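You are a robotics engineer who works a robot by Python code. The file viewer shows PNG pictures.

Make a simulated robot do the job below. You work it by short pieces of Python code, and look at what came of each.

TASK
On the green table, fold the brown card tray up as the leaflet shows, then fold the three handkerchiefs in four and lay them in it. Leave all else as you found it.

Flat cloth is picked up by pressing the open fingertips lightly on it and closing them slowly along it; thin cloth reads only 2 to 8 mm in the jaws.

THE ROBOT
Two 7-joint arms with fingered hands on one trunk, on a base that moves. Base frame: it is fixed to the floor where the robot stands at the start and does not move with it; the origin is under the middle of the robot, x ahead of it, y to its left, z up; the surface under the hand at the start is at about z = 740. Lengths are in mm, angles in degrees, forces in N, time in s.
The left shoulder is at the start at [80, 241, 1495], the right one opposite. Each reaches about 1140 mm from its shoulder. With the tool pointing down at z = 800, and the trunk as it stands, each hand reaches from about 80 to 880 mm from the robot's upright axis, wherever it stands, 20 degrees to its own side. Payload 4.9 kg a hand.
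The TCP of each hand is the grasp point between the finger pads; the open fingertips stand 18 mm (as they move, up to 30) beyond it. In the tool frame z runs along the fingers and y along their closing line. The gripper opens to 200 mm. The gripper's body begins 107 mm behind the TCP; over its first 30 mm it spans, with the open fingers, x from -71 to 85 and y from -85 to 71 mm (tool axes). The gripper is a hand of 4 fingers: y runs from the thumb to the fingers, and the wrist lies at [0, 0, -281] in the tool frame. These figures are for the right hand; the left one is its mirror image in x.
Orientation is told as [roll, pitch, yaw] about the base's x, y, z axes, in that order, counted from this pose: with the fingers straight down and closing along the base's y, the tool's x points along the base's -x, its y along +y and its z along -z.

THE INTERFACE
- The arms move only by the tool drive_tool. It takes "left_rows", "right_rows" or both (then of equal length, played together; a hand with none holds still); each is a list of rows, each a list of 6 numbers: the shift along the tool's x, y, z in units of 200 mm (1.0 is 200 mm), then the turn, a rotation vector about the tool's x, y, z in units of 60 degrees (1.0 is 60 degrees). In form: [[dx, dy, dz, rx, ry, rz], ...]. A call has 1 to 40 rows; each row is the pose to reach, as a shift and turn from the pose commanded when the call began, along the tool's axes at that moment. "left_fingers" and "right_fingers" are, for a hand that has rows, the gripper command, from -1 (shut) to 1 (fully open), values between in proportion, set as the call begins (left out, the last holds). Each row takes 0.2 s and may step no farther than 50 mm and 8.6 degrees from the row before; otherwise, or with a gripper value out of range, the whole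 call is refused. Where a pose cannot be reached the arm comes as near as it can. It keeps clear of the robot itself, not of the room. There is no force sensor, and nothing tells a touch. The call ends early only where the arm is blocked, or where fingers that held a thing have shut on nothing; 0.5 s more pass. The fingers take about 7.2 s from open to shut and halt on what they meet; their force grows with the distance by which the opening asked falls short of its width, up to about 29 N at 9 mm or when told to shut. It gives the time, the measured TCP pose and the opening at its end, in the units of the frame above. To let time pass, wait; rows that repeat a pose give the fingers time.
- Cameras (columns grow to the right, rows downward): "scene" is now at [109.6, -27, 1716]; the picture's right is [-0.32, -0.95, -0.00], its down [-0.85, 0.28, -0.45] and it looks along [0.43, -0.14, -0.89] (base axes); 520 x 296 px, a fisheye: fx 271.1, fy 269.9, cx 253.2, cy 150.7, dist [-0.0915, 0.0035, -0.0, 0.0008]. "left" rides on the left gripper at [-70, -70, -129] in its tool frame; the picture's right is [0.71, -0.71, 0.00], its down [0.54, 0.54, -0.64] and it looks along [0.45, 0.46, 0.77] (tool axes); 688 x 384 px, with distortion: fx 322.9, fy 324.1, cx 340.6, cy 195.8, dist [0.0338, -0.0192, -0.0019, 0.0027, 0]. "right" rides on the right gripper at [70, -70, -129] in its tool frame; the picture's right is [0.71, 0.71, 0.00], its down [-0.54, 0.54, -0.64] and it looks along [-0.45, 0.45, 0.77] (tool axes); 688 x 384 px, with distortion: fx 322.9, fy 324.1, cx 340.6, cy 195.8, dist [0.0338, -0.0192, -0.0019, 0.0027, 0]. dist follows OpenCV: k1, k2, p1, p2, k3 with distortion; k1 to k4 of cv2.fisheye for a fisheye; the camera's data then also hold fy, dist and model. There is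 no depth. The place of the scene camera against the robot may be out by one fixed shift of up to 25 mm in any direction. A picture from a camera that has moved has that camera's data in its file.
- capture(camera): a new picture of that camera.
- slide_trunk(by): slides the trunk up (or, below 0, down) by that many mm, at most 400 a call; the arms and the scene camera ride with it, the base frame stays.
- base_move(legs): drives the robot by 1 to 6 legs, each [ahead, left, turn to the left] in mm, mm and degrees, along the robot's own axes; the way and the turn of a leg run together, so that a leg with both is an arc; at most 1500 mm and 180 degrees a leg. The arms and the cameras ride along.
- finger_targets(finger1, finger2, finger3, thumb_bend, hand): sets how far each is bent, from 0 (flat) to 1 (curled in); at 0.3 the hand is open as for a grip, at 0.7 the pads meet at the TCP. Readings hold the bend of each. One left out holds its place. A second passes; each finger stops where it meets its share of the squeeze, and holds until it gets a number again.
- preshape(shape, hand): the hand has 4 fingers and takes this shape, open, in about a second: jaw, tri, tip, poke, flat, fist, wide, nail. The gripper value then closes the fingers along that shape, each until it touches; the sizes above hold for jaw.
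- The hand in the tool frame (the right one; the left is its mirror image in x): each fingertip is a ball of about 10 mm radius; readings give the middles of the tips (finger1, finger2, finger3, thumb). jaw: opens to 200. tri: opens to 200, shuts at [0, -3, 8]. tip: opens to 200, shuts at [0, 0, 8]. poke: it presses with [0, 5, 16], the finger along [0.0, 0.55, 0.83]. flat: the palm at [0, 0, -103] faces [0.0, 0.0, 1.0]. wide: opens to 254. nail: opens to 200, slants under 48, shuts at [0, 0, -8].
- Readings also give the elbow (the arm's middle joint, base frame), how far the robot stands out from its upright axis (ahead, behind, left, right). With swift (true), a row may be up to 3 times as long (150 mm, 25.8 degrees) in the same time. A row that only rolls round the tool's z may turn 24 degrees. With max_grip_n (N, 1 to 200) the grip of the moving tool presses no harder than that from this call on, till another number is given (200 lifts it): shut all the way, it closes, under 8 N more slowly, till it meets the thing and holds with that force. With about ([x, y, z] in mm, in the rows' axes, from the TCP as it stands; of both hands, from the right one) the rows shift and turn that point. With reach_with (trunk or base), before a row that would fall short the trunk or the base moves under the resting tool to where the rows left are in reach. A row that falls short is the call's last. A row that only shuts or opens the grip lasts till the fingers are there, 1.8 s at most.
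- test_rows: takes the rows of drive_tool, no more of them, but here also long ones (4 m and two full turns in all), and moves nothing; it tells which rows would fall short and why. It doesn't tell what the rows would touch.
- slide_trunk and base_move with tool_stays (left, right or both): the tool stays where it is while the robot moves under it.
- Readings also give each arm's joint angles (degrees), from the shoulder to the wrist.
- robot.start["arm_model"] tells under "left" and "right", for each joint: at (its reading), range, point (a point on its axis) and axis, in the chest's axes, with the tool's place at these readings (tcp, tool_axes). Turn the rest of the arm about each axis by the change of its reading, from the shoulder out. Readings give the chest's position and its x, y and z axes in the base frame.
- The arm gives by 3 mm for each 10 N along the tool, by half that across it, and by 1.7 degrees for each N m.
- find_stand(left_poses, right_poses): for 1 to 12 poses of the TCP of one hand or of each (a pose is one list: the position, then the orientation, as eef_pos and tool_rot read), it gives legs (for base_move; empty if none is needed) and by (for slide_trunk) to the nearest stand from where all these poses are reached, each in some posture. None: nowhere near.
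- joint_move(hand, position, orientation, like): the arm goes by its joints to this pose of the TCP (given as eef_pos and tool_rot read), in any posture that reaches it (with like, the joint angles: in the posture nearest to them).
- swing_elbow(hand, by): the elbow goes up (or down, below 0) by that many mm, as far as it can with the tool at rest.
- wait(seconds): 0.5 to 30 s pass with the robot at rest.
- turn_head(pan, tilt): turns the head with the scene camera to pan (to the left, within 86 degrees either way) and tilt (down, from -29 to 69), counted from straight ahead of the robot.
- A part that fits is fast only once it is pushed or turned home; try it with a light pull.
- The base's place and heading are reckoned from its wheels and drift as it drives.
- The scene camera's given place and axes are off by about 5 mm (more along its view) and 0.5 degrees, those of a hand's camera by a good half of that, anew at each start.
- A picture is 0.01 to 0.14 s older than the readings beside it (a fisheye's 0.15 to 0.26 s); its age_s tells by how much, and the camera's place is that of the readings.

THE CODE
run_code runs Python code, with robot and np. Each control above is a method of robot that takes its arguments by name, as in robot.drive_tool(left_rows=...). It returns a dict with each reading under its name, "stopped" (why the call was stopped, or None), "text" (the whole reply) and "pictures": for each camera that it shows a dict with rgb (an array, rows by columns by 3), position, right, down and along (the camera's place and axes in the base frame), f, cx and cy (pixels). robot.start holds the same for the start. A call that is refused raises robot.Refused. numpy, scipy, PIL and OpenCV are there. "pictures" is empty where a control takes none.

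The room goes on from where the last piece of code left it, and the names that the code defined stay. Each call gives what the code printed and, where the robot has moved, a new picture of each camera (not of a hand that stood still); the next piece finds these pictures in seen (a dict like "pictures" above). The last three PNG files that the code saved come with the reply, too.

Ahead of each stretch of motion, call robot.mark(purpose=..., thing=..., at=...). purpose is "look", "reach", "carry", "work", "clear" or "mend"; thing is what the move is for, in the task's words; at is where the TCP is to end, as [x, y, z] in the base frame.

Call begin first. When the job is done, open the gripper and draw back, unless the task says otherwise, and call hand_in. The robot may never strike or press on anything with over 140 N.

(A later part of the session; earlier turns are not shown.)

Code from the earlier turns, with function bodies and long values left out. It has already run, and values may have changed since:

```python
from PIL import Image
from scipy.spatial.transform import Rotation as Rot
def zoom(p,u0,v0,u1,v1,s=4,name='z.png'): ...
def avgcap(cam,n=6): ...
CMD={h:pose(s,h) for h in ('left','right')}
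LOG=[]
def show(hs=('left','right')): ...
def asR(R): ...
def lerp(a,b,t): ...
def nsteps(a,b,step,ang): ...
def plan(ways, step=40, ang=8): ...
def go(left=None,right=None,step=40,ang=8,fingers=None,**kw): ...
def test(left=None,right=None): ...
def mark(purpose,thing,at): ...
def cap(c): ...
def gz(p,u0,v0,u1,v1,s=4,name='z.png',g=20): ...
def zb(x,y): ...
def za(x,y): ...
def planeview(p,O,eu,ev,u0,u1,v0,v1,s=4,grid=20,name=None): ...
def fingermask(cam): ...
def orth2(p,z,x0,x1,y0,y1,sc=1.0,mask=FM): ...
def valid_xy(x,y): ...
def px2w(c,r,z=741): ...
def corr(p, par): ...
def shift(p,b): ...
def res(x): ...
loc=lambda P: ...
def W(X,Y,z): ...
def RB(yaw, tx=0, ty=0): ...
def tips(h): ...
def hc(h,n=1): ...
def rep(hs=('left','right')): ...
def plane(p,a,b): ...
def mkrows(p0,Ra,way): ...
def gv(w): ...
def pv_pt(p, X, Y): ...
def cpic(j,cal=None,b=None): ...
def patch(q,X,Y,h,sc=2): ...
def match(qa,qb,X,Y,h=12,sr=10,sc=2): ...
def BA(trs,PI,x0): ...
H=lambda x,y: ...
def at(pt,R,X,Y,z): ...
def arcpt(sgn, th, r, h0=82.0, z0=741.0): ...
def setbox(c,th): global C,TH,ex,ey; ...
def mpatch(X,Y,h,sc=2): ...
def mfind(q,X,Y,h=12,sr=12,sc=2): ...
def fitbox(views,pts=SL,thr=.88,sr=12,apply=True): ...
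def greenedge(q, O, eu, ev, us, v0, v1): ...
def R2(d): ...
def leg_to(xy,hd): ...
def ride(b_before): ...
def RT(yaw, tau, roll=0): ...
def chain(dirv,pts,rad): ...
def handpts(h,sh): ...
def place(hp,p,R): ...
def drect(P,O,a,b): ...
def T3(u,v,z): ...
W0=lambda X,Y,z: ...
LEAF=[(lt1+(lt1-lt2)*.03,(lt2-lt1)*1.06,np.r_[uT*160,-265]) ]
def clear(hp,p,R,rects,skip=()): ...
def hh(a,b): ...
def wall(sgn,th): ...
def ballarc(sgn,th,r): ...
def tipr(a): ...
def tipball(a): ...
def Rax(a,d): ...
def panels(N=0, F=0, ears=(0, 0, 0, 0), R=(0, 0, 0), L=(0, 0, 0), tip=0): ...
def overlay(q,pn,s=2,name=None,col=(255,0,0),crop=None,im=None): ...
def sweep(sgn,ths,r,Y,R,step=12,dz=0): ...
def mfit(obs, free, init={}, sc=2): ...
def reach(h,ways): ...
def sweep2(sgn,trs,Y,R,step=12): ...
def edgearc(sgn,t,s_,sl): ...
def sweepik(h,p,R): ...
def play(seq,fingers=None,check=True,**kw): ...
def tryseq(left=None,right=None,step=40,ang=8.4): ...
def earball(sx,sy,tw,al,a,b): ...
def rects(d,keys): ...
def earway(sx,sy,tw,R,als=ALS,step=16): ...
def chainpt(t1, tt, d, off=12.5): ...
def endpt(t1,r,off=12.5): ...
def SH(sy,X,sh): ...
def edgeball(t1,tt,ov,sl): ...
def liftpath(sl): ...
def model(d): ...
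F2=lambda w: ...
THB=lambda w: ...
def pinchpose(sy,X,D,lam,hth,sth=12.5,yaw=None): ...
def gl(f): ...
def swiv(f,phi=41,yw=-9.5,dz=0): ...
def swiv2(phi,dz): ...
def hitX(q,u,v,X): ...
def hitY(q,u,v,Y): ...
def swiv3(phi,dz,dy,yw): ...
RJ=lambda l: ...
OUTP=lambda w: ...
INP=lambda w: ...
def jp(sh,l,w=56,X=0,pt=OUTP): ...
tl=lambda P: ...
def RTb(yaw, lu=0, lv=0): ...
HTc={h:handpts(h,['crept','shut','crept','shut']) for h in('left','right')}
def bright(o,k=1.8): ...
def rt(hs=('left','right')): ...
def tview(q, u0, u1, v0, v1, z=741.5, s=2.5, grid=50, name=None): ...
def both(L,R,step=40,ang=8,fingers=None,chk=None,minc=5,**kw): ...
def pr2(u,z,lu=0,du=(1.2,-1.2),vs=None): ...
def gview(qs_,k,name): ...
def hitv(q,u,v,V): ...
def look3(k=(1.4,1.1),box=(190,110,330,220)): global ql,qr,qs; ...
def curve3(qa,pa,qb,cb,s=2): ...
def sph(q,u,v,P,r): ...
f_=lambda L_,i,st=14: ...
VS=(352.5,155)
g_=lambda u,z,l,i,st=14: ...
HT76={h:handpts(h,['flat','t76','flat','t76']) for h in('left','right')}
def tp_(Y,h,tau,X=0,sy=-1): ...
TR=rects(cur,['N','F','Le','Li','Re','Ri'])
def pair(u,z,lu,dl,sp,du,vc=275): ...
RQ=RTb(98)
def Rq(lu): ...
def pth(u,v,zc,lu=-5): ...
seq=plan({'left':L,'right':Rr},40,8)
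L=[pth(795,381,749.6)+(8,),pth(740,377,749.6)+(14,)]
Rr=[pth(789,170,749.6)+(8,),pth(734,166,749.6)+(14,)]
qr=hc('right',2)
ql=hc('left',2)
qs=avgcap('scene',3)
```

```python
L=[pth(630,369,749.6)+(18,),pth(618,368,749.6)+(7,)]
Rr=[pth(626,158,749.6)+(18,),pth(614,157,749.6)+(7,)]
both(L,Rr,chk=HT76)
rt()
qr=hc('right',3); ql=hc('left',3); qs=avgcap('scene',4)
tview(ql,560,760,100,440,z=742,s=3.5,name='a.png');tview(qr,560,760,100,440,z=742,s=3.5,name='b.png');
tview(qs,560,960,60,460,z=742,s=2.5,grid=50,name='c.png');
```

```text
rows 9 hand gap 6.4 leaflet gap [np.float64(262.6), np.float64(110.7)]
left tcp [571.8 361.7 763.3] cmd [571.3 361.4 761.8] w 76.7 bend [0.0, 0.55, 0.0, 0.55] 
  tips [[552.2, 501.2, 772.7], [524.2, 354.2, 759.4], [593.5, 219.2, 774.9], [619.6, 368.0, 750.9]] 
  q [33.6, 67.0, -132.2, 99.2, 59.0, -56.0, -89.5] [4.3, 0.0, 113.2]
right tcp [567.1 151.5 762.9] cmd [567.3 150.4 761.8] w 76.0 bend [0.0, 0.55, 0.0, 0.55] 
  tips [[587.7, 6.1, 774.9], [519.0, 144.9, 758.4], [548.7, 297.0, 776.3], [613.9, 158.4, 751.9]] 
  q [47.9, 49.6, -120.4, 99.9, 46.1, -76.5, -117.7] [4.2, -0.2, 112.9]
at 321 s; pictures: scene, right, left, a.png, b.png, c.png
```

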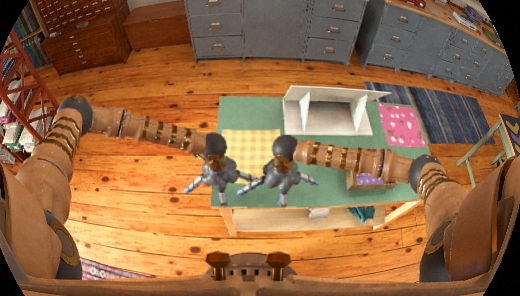

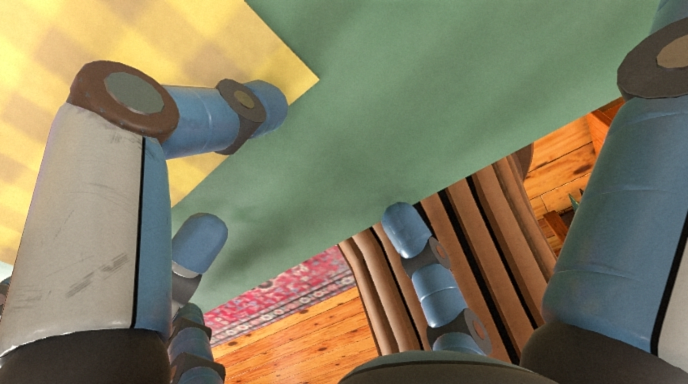

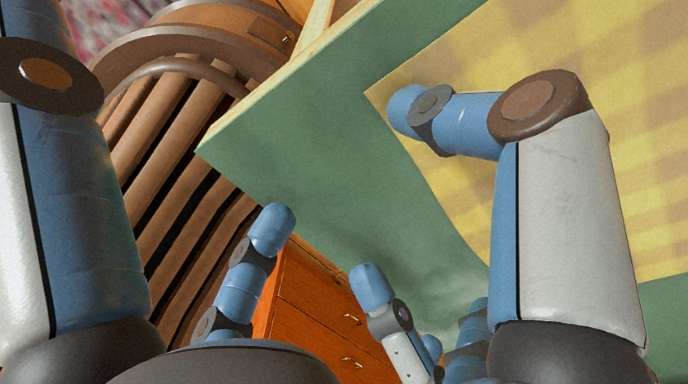

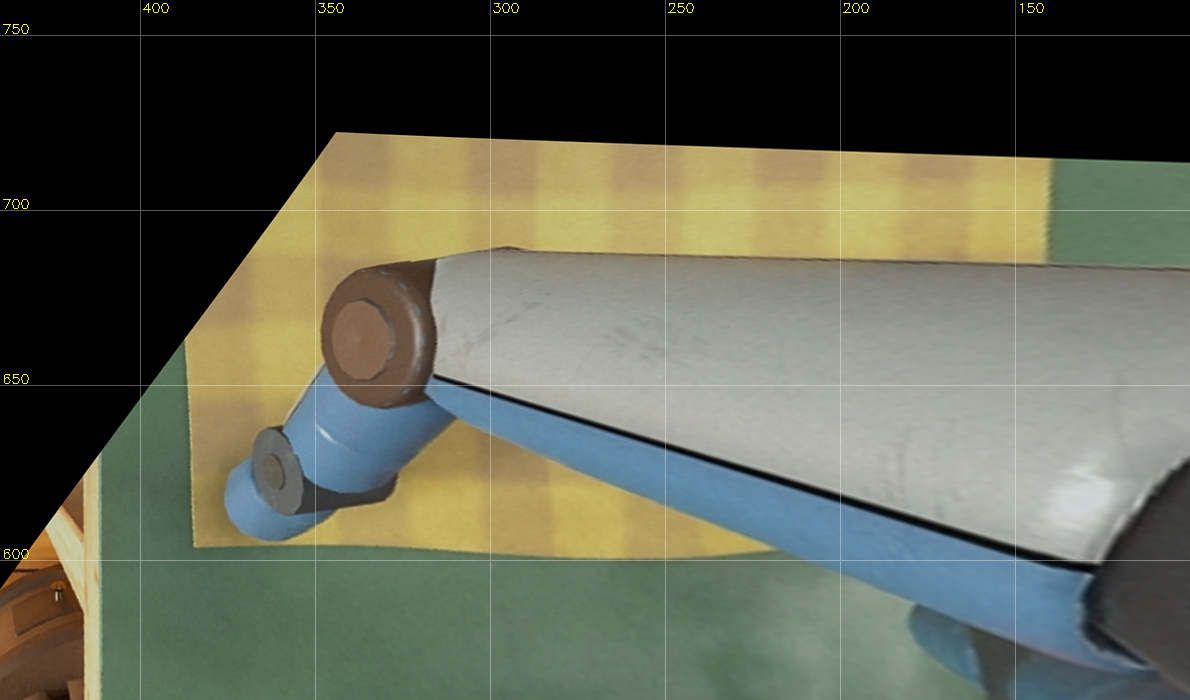

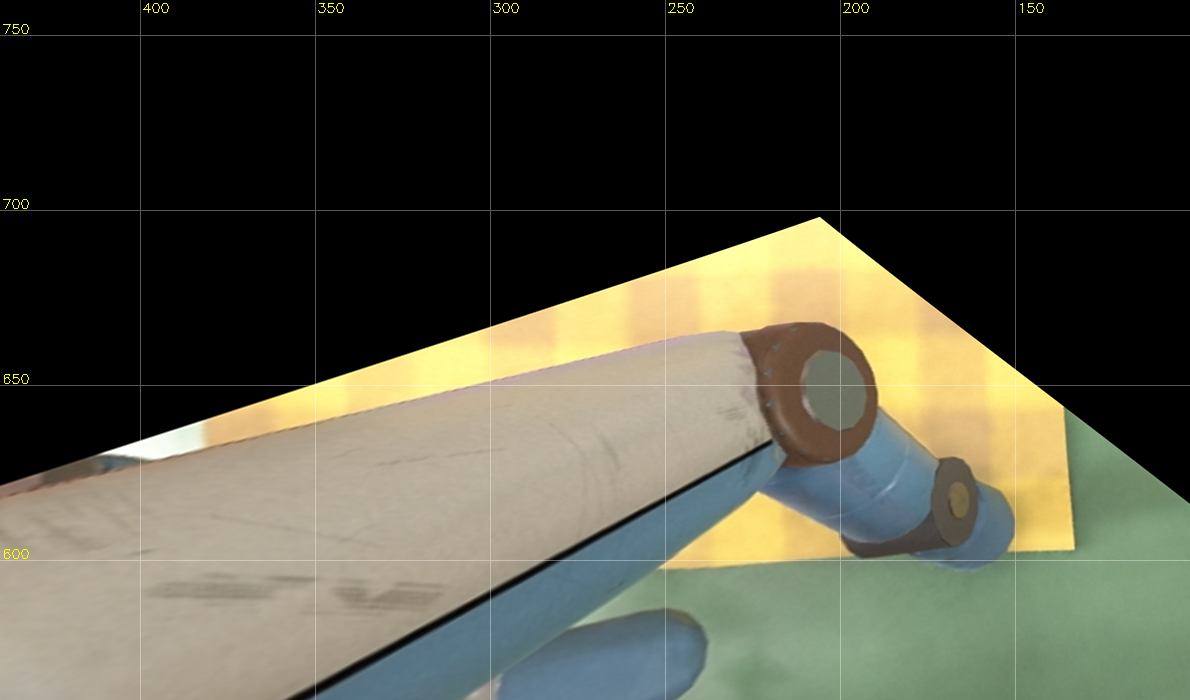

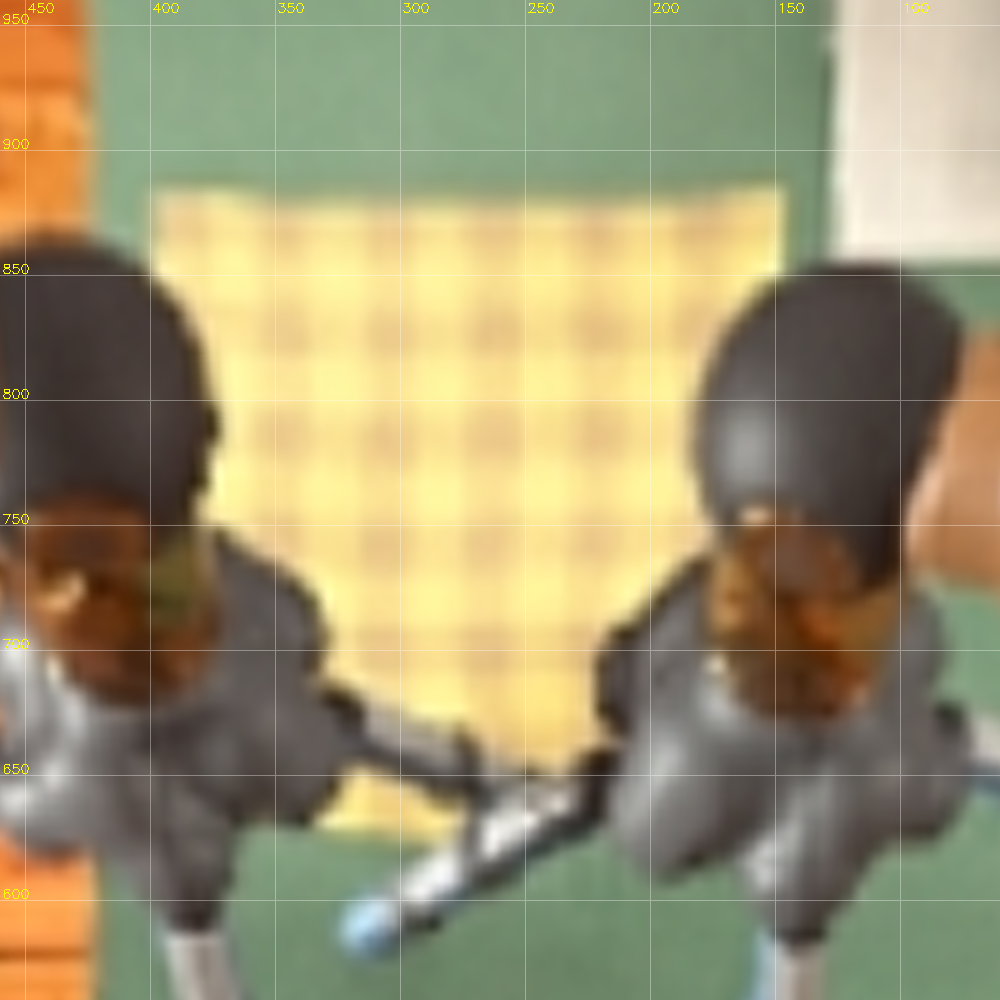

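```python
print(VS)
def pq2(u,z,lu=0,du=2.5,vs=None):
    vs=vs or VS; R=Rq(lu)
    return [(T3(u+s*du,v_,z-8)-R@np.array([0,0,8.]),R) for v_,s in zip(vs,(1,-1))]
def two(pts,st=14,**kw):
    L=[];Rr=[]
    for p in pts:
        s=p[3] if len(p)>3 else st
        a,b=pq2(*p[:3],**kw); L.append(a+(s,)); Rr.append(b+(s,))
    return L,Rr
VS=(365.5,160.5); UM=728.5
L,Rr=two([(600,790,-3,30),(700,790,0,35),(726,774,0,25),(UM,764,0,10),(UM,757.3,0,5)])
L=[pth(619,368,762)+(12,)]+L; Rr=[pth(615,157,762)+(12,)]+Rr
mark('reach','yellow handkerchief',Rr[-1][0])
both(L,Rr,chk=HT76)
rt()
qr=hc('right',2); ql=hc('left',2)
Image.fromarray(np.hstack([ql['rgb'],qr['rgb']])).save('a.png')
tview(ql,580,880,100,440,z=742,s=3,name='b.png');tview(qr,580,880,100,440,z=742,s=3,name='c.png');
```

```text
(352.5, 155)
rows 13 hand gap 6.4 leaflet gap [np.float64(236.3), np.float64(66.3)]
left tcp [730.2 365.8 759.1] cmd [731.  365.5 757.3] w 76.7 bend [0.0, 0.55, 0.0, 0.55] 
  tips [[709.6, 505.2, 768.5], [683.0, 358.3, 751.6], [751.2, 223.3, 770.8], [776.6, 372.8, 751.0]] 
  q [26.2, 67.4, -124.5, 78.1, 70.0, -53.0, -106.5] [0.0, 0.0, 113.3]
right tcp [726.  161.2 759.5] cmd [726.  160.5 757.3] w 76.1 bend [0.0, 0.55, 0.0, 0.55] 
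  tips [[745.9, 15.8, 772.0], [679.5, 155.1, 751.0], [706.4, 306.6, 772.5], [772.6, 168.1, 751.8]] 
  q [33.7, 51.8, -106.3, 79.0, 52.3, -70.5, -129.7] [-0.1, 0.0, 113.0]
at 324 s; pictures: scene, right, left, a.png, b.png, c.png
```

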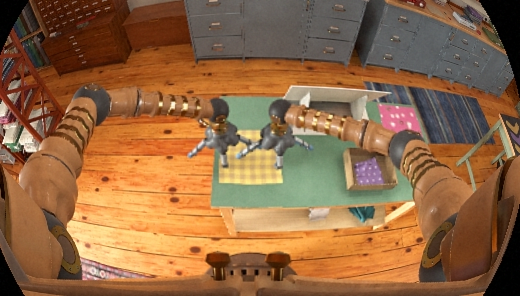

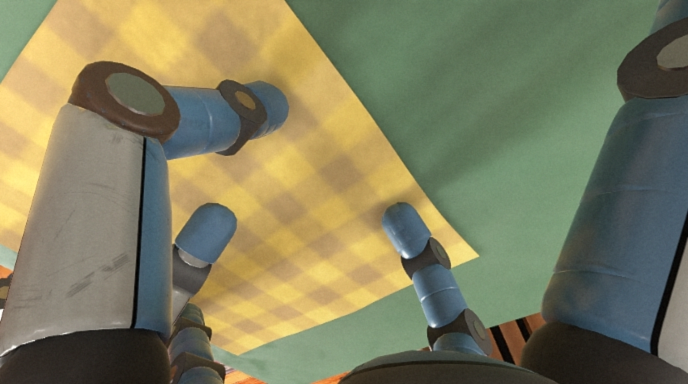

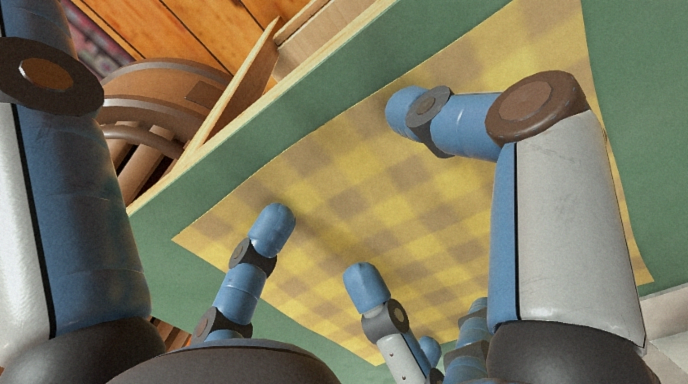

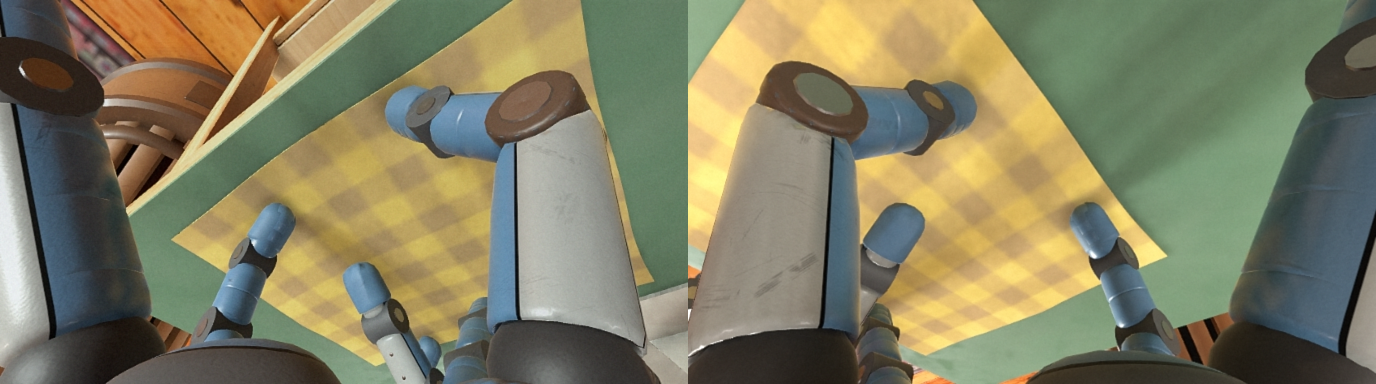

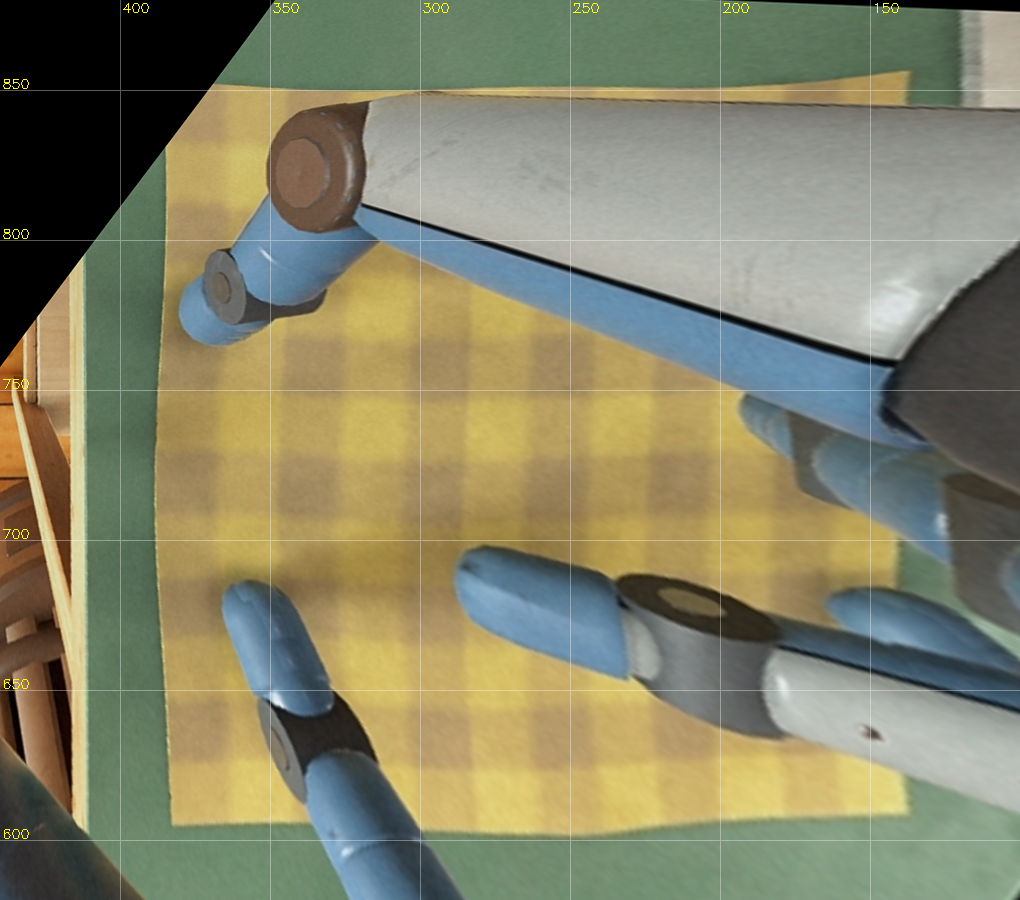

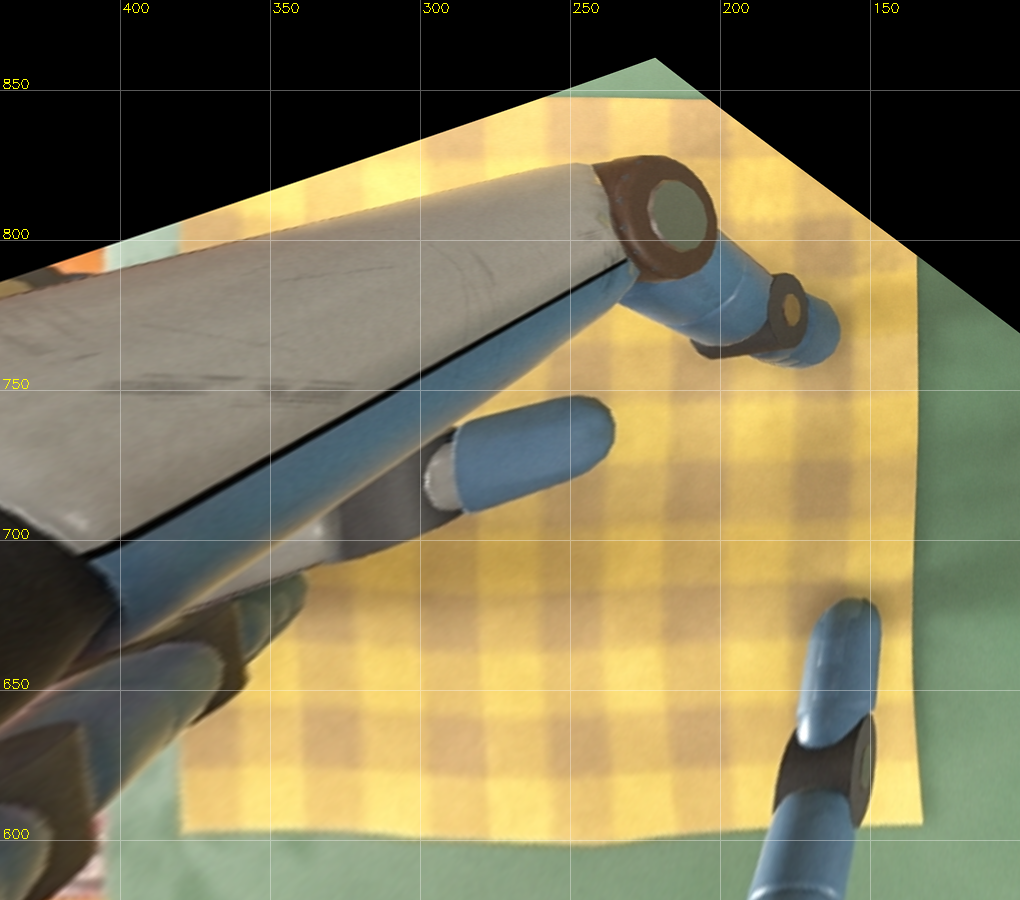

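```python
mark('work','yellow handkerchief',CMD['right'][0])
try:
    play({h:[CMD[h]]*10 for h in CMD},fingers={'left':-1,'right':-1},check=False)
except RuntimeError as e: print(str(e)[:300])
rt()
qr=hc('right',1); ql=hc('left',1)
Image.fromarray(zoom(ql,150,50,550,330,3,None)).save('a.png');Image.fromarray(zoom(qr,150,50,550,330,3,None)).save('b.png')
```

```text
left tcp [731.5 365.5 760.6] cmd [731.  365.5 757.3] w 0.0 bend [0.16, 0.67, 0.26, 0.7] 
  tips [[712.8, 491.7, 758.9], [714.4, 364.0, 752.4], [747.8, 251.1, 754.2], [733.9, 366.0, 751.2]] 
  q [26.2, 67.5, -124.4, 78.3, 69.9, -53.0, -106.4] [-0.1, 0.1, 113.3]
right tcp [726.8 161.4 760.3] cmd [726.  160.5 757.3] w 0.0 bend [0.26, 0.68, 0.24, 0.7] 
  tips [[742.3, 47.8, 753.8], [711.2, 159.2, 753.1], [710.6, 278.9, 755.0], [730.9, 161.8, 751.3]] 
  q [33.8, 51.9, -106.2, 79.1, 52.2, -70.4, -129.7] [-0.2, -0.1, 113.1]
at 330 s; pictures: scene, right, left, a.png, b.png
```

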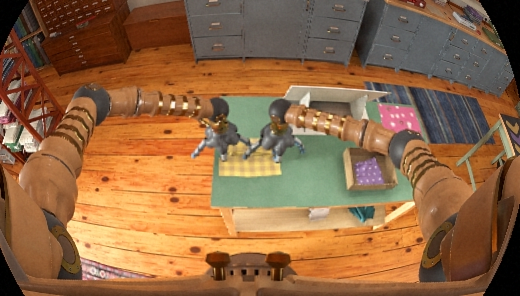

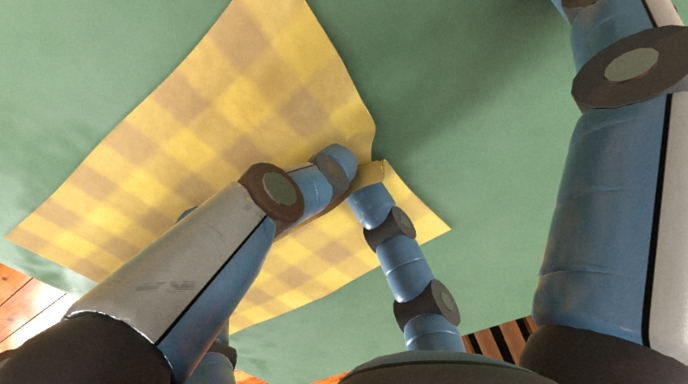

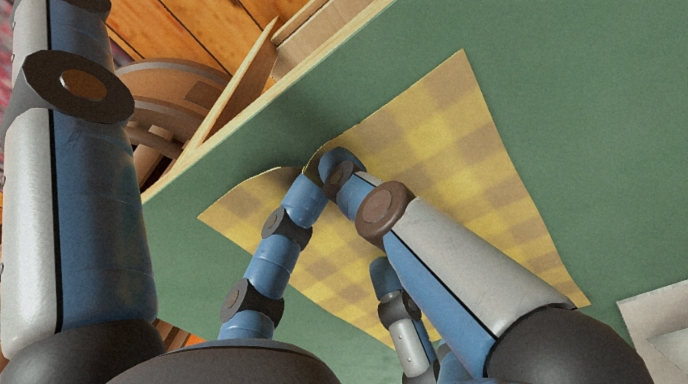

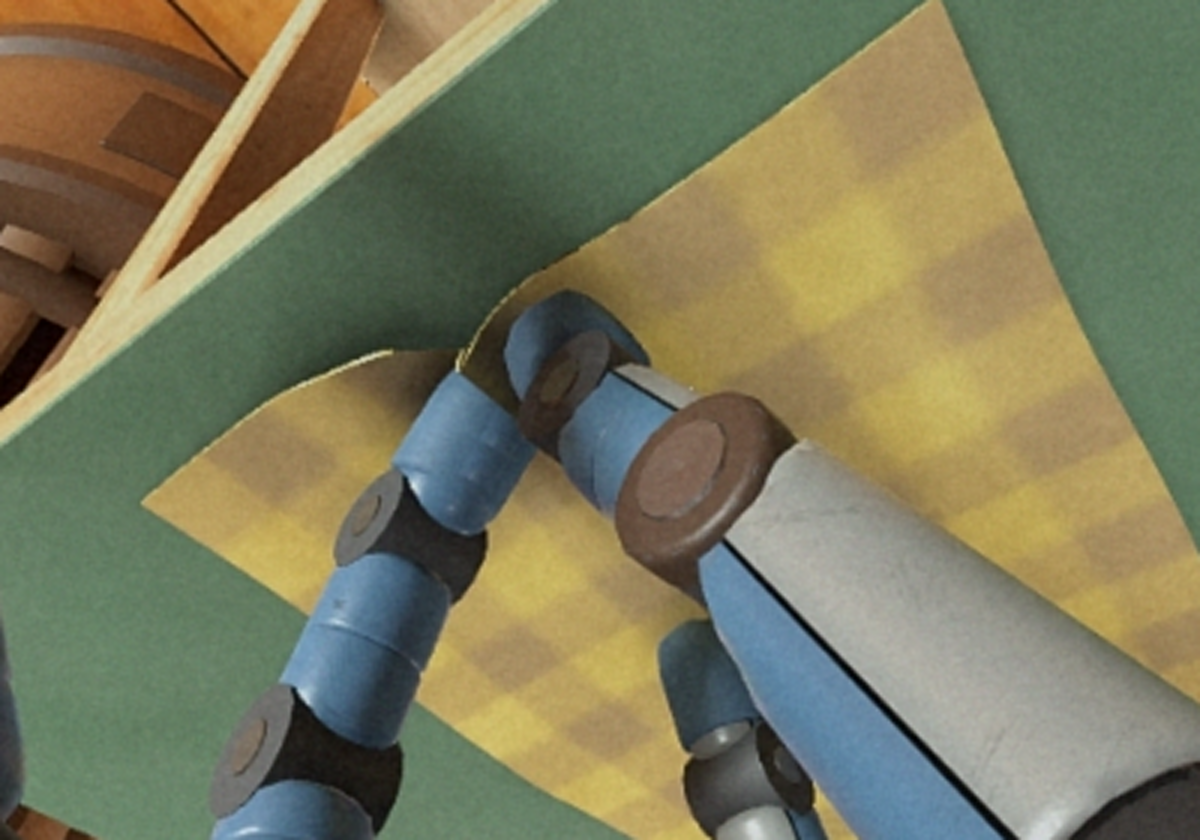

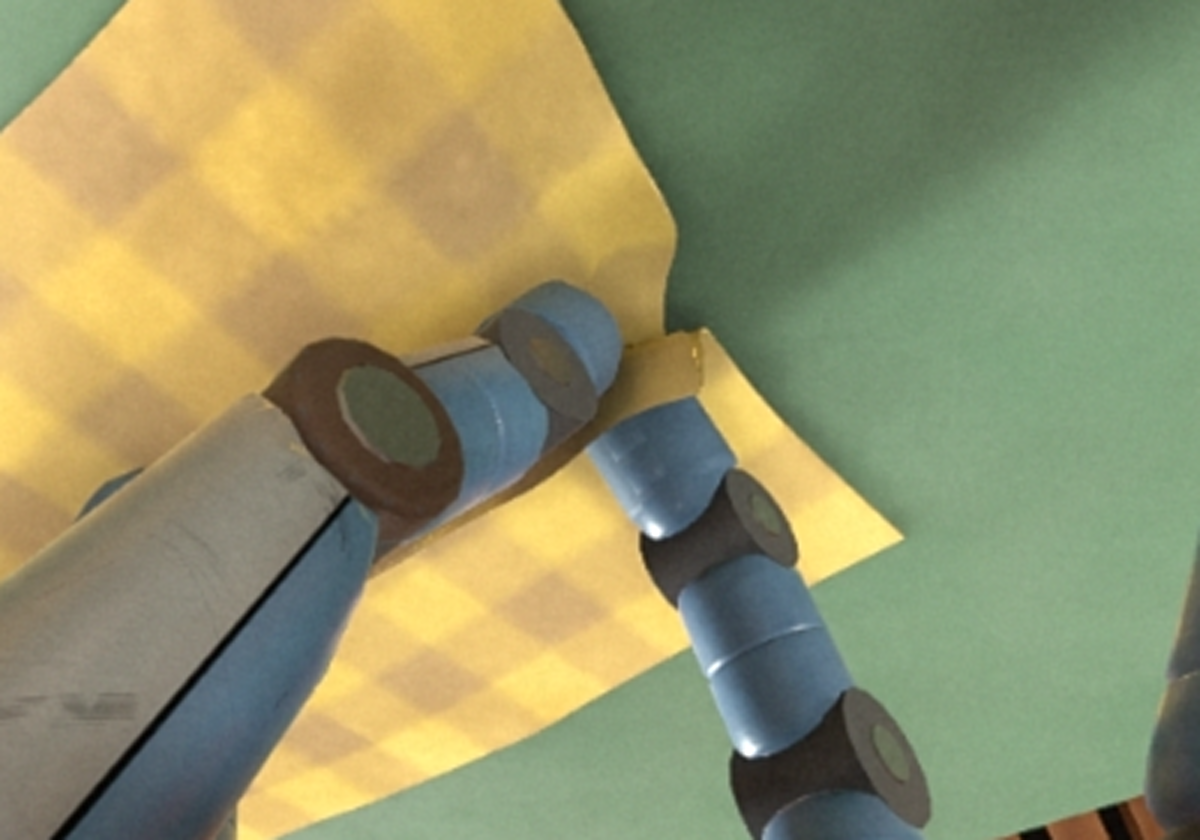

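```python
tview(ql,580,880,100,440,z=742,s=3,name='a.png');tview(qr,580,880,100,440,z=742,s=3,name='b.png')
o=np.hstack([bright(zoom(ql,270,130,370,220,7,None),1.4),zoom(qr,320,130,420,220,7,None)]); Image.fromarray(o).save('c.png')
print(LOG[-1][:1500])
```

```text
time: 329.8
left_eef_pos: [611.6, 542.8, 760.6]
left_tool_rot: [-0.1, 0.1, 113.3]
left_width: 0.0
left_shape: tip
left_bend: [0.16, 0.67, 0.26, 0.7]
left_fingertips: [[-127.6, 0.4, 1.5], [-1.0, 17.2, 8.2], [115.5, 0.3, 6.6], [-0.2, -2.4, 9.4]]
left_joint angles: [26.2, 67.5, -124.4, 78.3, 69.9, -53.0, -106.4]
left_elbow: [357.0, 772.0, 1301.0]
right_eef_pos: [660.0, 344.5, 760.3]
right_tool_rot: [-0.2, -0.1, 113.1]
right_width: 0.0
right_shape: tip
right_bend: [0.26, 0.68, 0.24, 0.7]
right_fingertips: [[114.7, 0.6, 6.3], [0.0, 15.8, 7.1], [-118.6, -0.4, 5.5], [0.2, -4.1, 9.0]]
right_joint angles: [33.8, 51.9, -106.2, 79.1, 52.2, -70.4, -129.7]
right_elbow: [502.0, -6.0, 1209.0]
left joints allow a turn about the tool's z of: [60.0, -310.0]
right joints allow a turn about the tool's z of: [340.0, -50.0]
trunk travel left (down, up): [-512.0, 328.0]
robot x, y, heading: [21.4, 277.6, 15.8]
stands out: [740.0, 300.0, 470.0, 490.0]
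chest position: [41.0, 267.4, 1494.9]
chest axes: [[0.9632, 0.2687, -0.012], [-0.2686, 0.9632, 0.0082], [0.0137, -0.0047, 0.9999]]
head pan, tilt: [0.0, 59.9]
at 330 s; pictures: a.png, b.png, c.png
```

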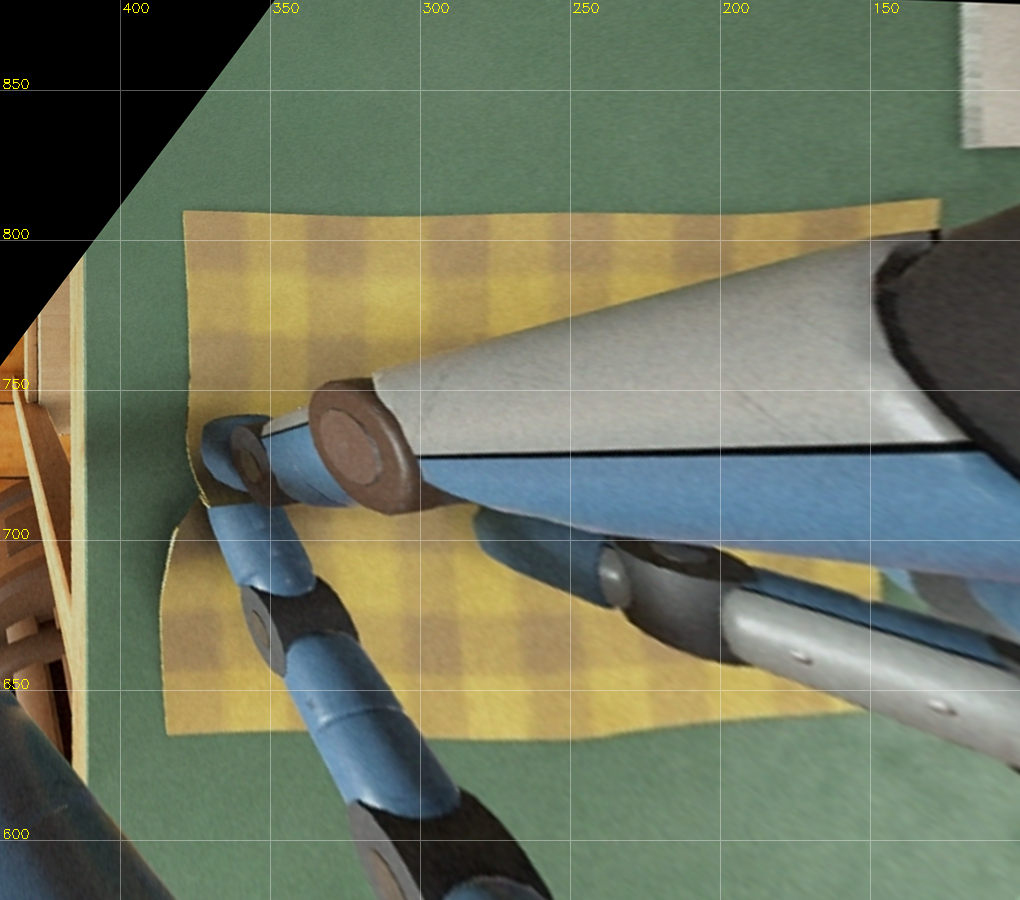

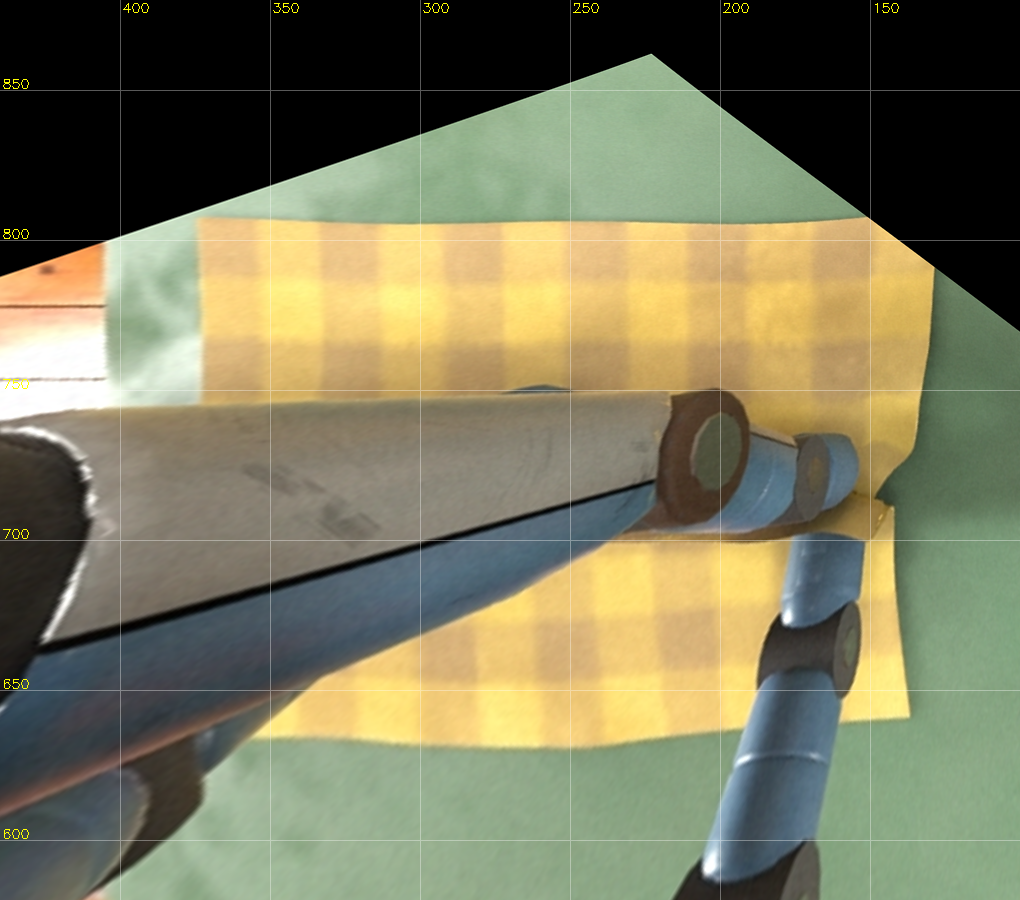

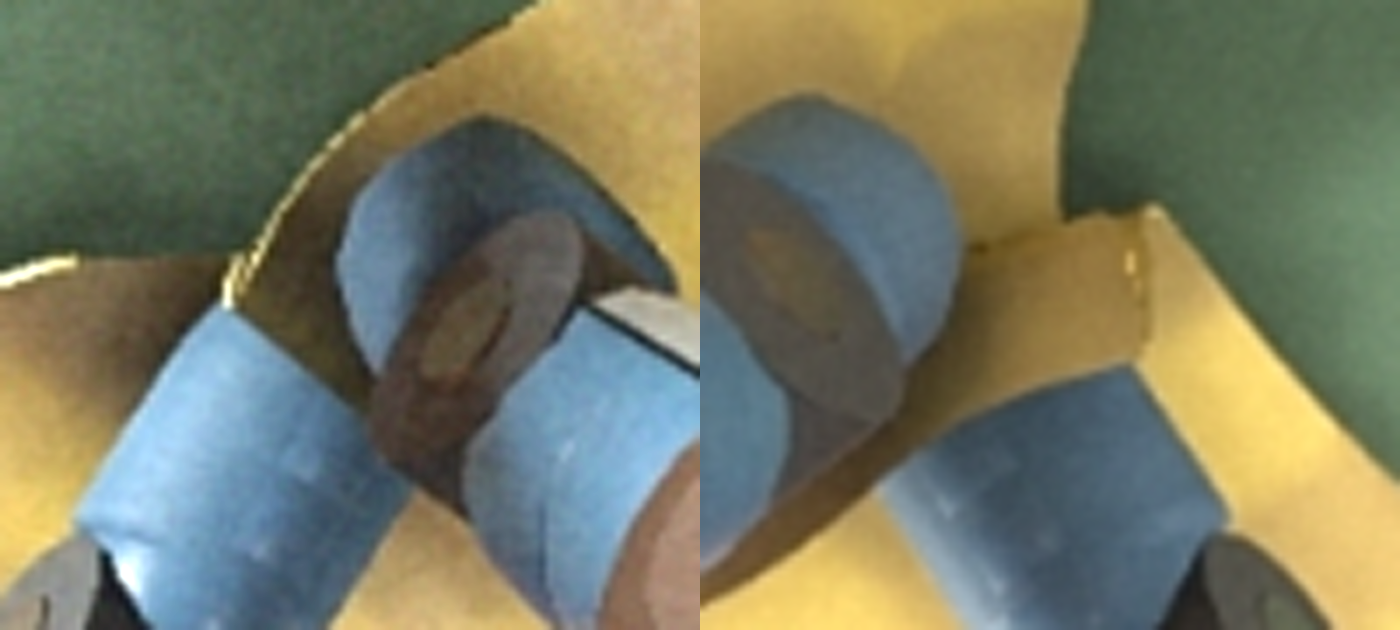

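```python
L,Rr=two([(UM-1,775,0,7),(UM-3,815,0,12),(UM-12,866,2,16)])
mark('work','yellow handkerchief',Rr[-1][0])
both(L,Rr,chk=HTc)
rt()
qr=hc('right',1); ql=hc('left',1); qs=avgcap('scene',3)
Image.fromarray(bright(zoom(ql,100,30,600,384,2.5,None),1.3)).save('a.png');Image.fromarray(zoom(qr,100,30,600,384,2.5,None)).save('b.png'); zoom(qs,180,100,320,210,7,'c.png')
```

```text
rows 11 hand gap 7.5 leaflet gap [np.float64(219.0), np.float64(38.8)]
left tcp [718.5 366.3 866.1] cmd [718.7 365.5 866. ] w 0.0 bend [0.16, 0.67, 0.26, 0.7] 
  tips [[700.4, 492.6, 864.1], [701.6, 364.9, 857.4], [734.4, 251.9, 859.9], [721.1, 366.8, 856.8]] 
  q [31.1, 76.9, -122.8, 95.4, 68.7, -58.5, -98.0] [-1.8, 0.2, 113.0]
right tcp [713.7 161.1 866.5] cmd [713.7 160.5 866. ] w 0.0 bend [0.26, 0.68, 0.26, 0.7] 
  tips [[729.2, 47.5, 859.8], [698.9, 159.5, 858.0], [697.8, 276.4, 860.5], [718.1, 161.6, 857.6]] 
  q [39.4, 57.8, -105.7, 96.3, 53.2, -79.1, -122.4] [-2.0, -0.2, 113.0]
at 334 s; pictures: scene, right, left, a.png, b.png, c.png
```

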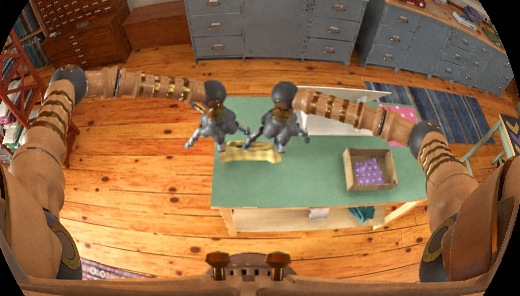

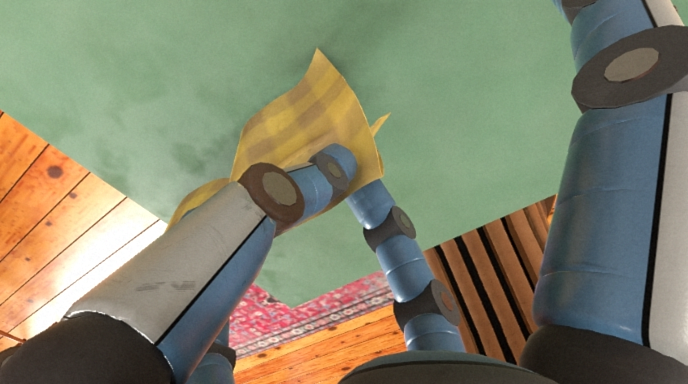

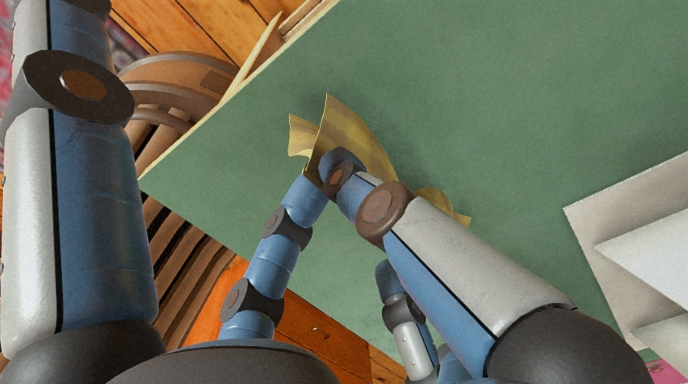

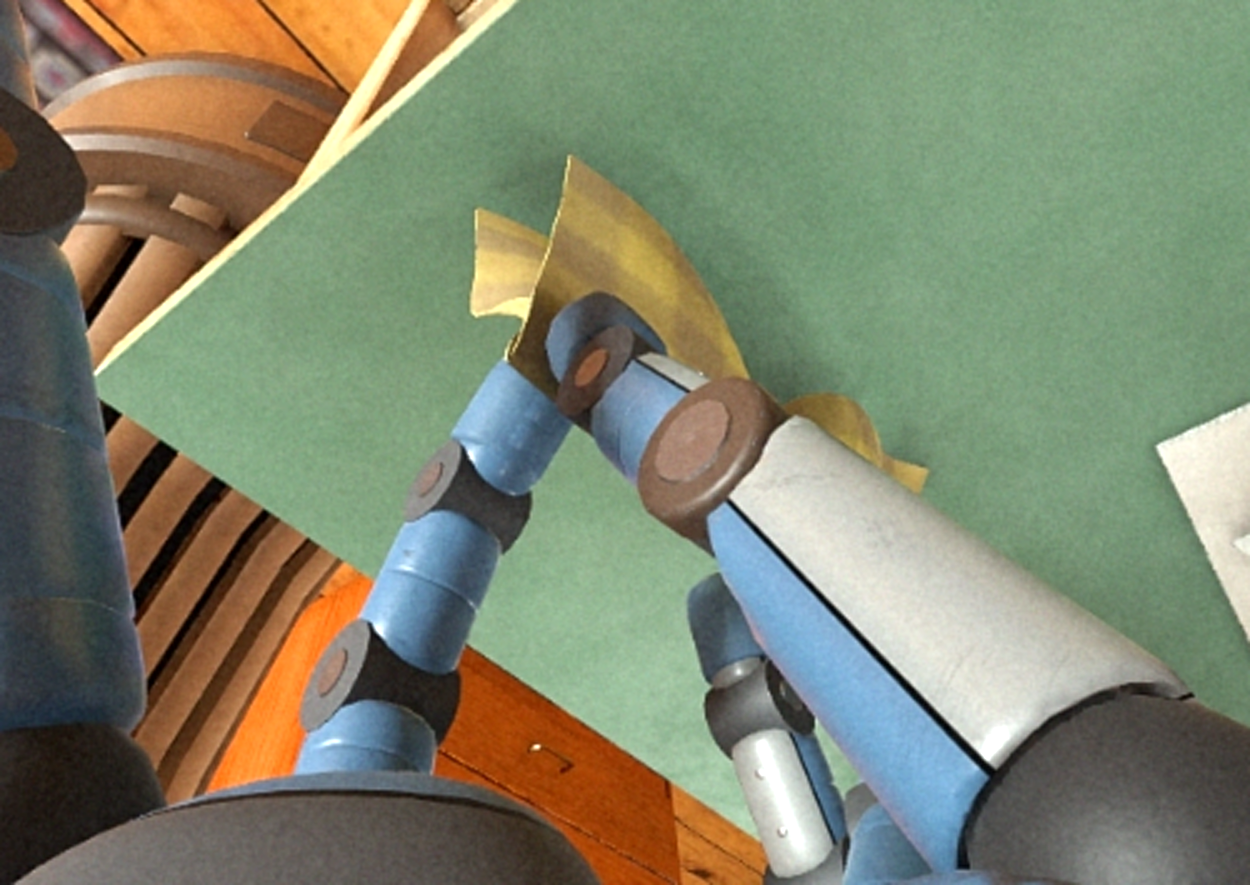

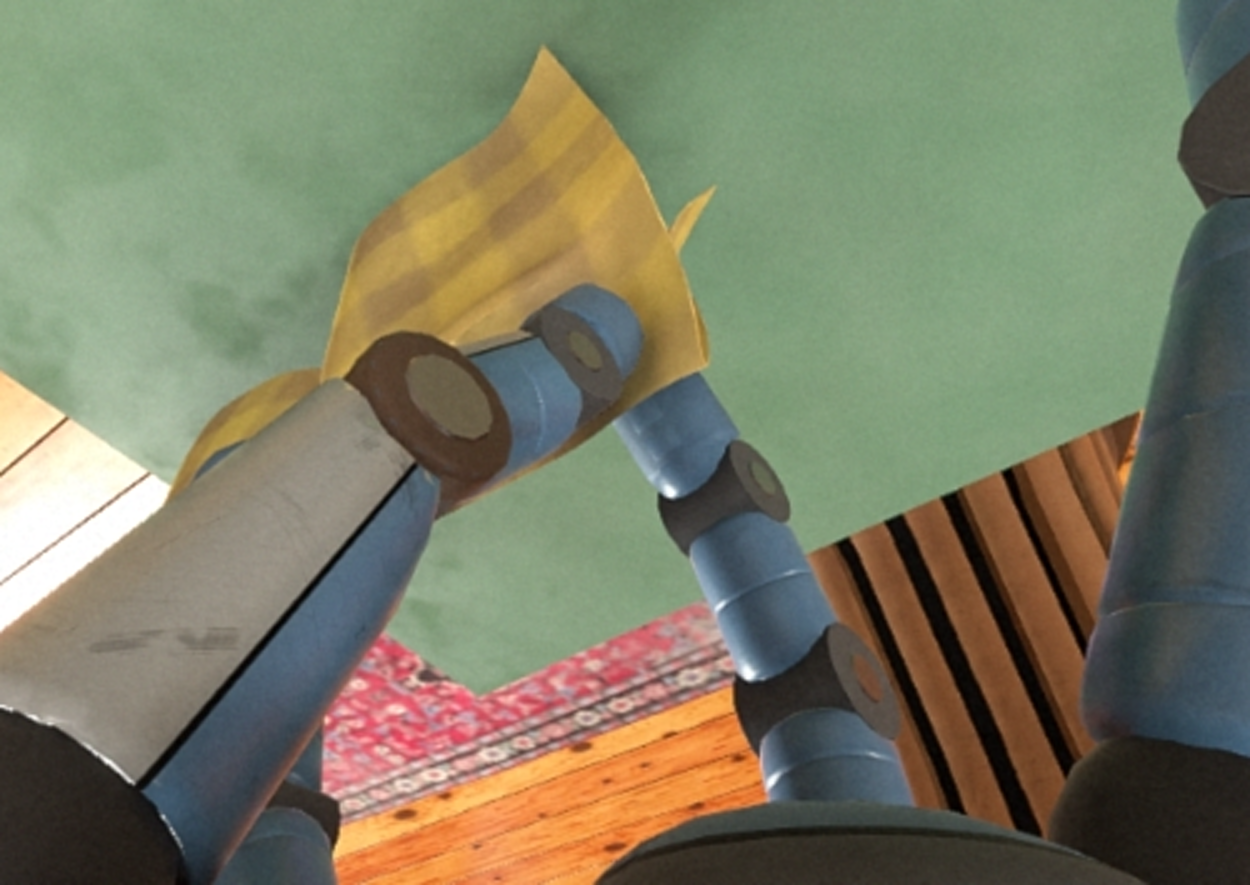

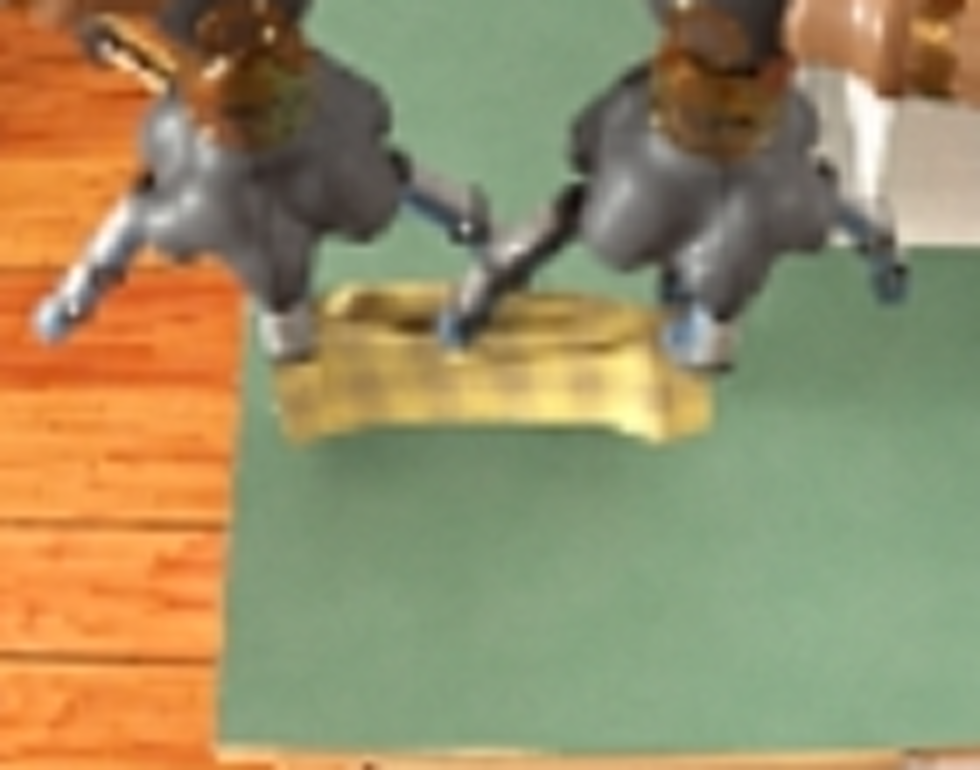

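```python
VS=(367,159)
L,Rr=two([(540,872,8,24),(468,858,0,18),(455,815,-6,14),(490,800,-12,12),(535,792,-20,12),(590,780,-28,12),(650,771,-35,12)])
print(tryseq(left=L,right=Rr))
mark('work','yellow handkerchief',Rr[-1][0])
both(L,Rr,chk=HTc)
rt()
qr=hc('right',1); ql=hc('left',1); qs=avgcap('scene',3)
Image.fromarray(bright(zoom(ql,100,0,600,354,2.5,None),1.3)).save('a.png');Image.fromarray(zoom(qr,100,0,600,354,2.5,None)).save('b.png'); tview(qs,480,800,80,460,z=742,s=3,name='c.png');
```

```text
every row is in reach
rows 36 hand gap 2.6 leaflet gap [np.float64(233.3), np.float64(41.1)]
Traceback (most recent call last):
  File "code166", line 5, in <module>
    both(L,Rr,chk=HTc)
    ~~~~^^^^^^^^^^^^^^
  File "code126", line 7, in both
    print('rows',len(cl),'hand gap',min(cl),'leaflet gap',lf); assert min(cl)>minc and min(lf)>12
                                                                      ^^^^^^^^^^^^^^^^^^^^^^^^^^^
AssertionError
at 337 s; pictures: scene
```

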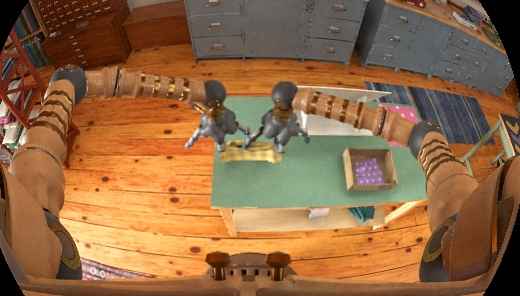

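```python
def pq2(u,z,lu=0,du=2.5,vs=None,dl=8):
    vs=vs or VS; R=RTb(90+dl)@Rot.from_euler('x',lu,degrees=True).as_matrix()
    return [(T3(u+s*du,v_,z-8)-R@np.array([0,0,8.]),R) for v_,s in zip(vs,(1,-1))]
L,Rr=two([(540,872,8,24),(468,858,0,18),(455,815,-6,14),(490,800,-12,12),(535,792,-20,12),(590,780,-28,12),(650,771,-35,12)],dl=11,du=2)
print(tryseq(left=L,right=Rr))
mark('work','yellow handkerchief',Rr[-1][0])
both(L,Rr,chk=HTc)
rt()
qr=hc('right',1); ql=hc('left',1); qs=avgcap('scene',3)
Image.fromarray(bright(zoom(ql,100,0,600,354,2.5,None),1.3)).save('a.png');Image.fromarray(zoom(qr,100,0,600,354,2.5,None)).save('b.png'); tview(qs,480,800,80,460,z=742,s=3,name='c.png');
```

```text
every row is in reach
rows 36 hand gap 8.8 leaflet gap [np.float64(233.0), np.float64(48.6)]
left tcp [655.8 368.1 768.5] cmd [656.5 367.9 769.6] w 0.0 bend [0.16, 0.67, 0.26, 0.7] 
  tips [[629.9, 493.1, 767.9], [637.2, 365.5, 771.7], [674.2, 254.1, 762.9], [652.4, 367.7, 759.4]] 
  q [20.7, 60.4, -115.3, 54.0, 105.6, -76.6, -137.6] [35.1, -0.2, 116.2]
right tcp [652.5 161.1 768.9] cmd [652.5 159.9 769.6] w 0.0 bend [0.26, 0.68, 0.26, 0.7] 
  tips [[670.2, 47.8, 763.5], [635.2, 158.7, 771.7], [626.8, 274.6, 764.3], [650.7, 160.6, 759.2]] 
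  q [16.0, 51.7, -96.5, 51.8, 79.4, -92.2, -149.2] [34.8, -0.3, 116.0]
at 349 s; pictures: scene, right, left, a.png, b.png, c.png
```

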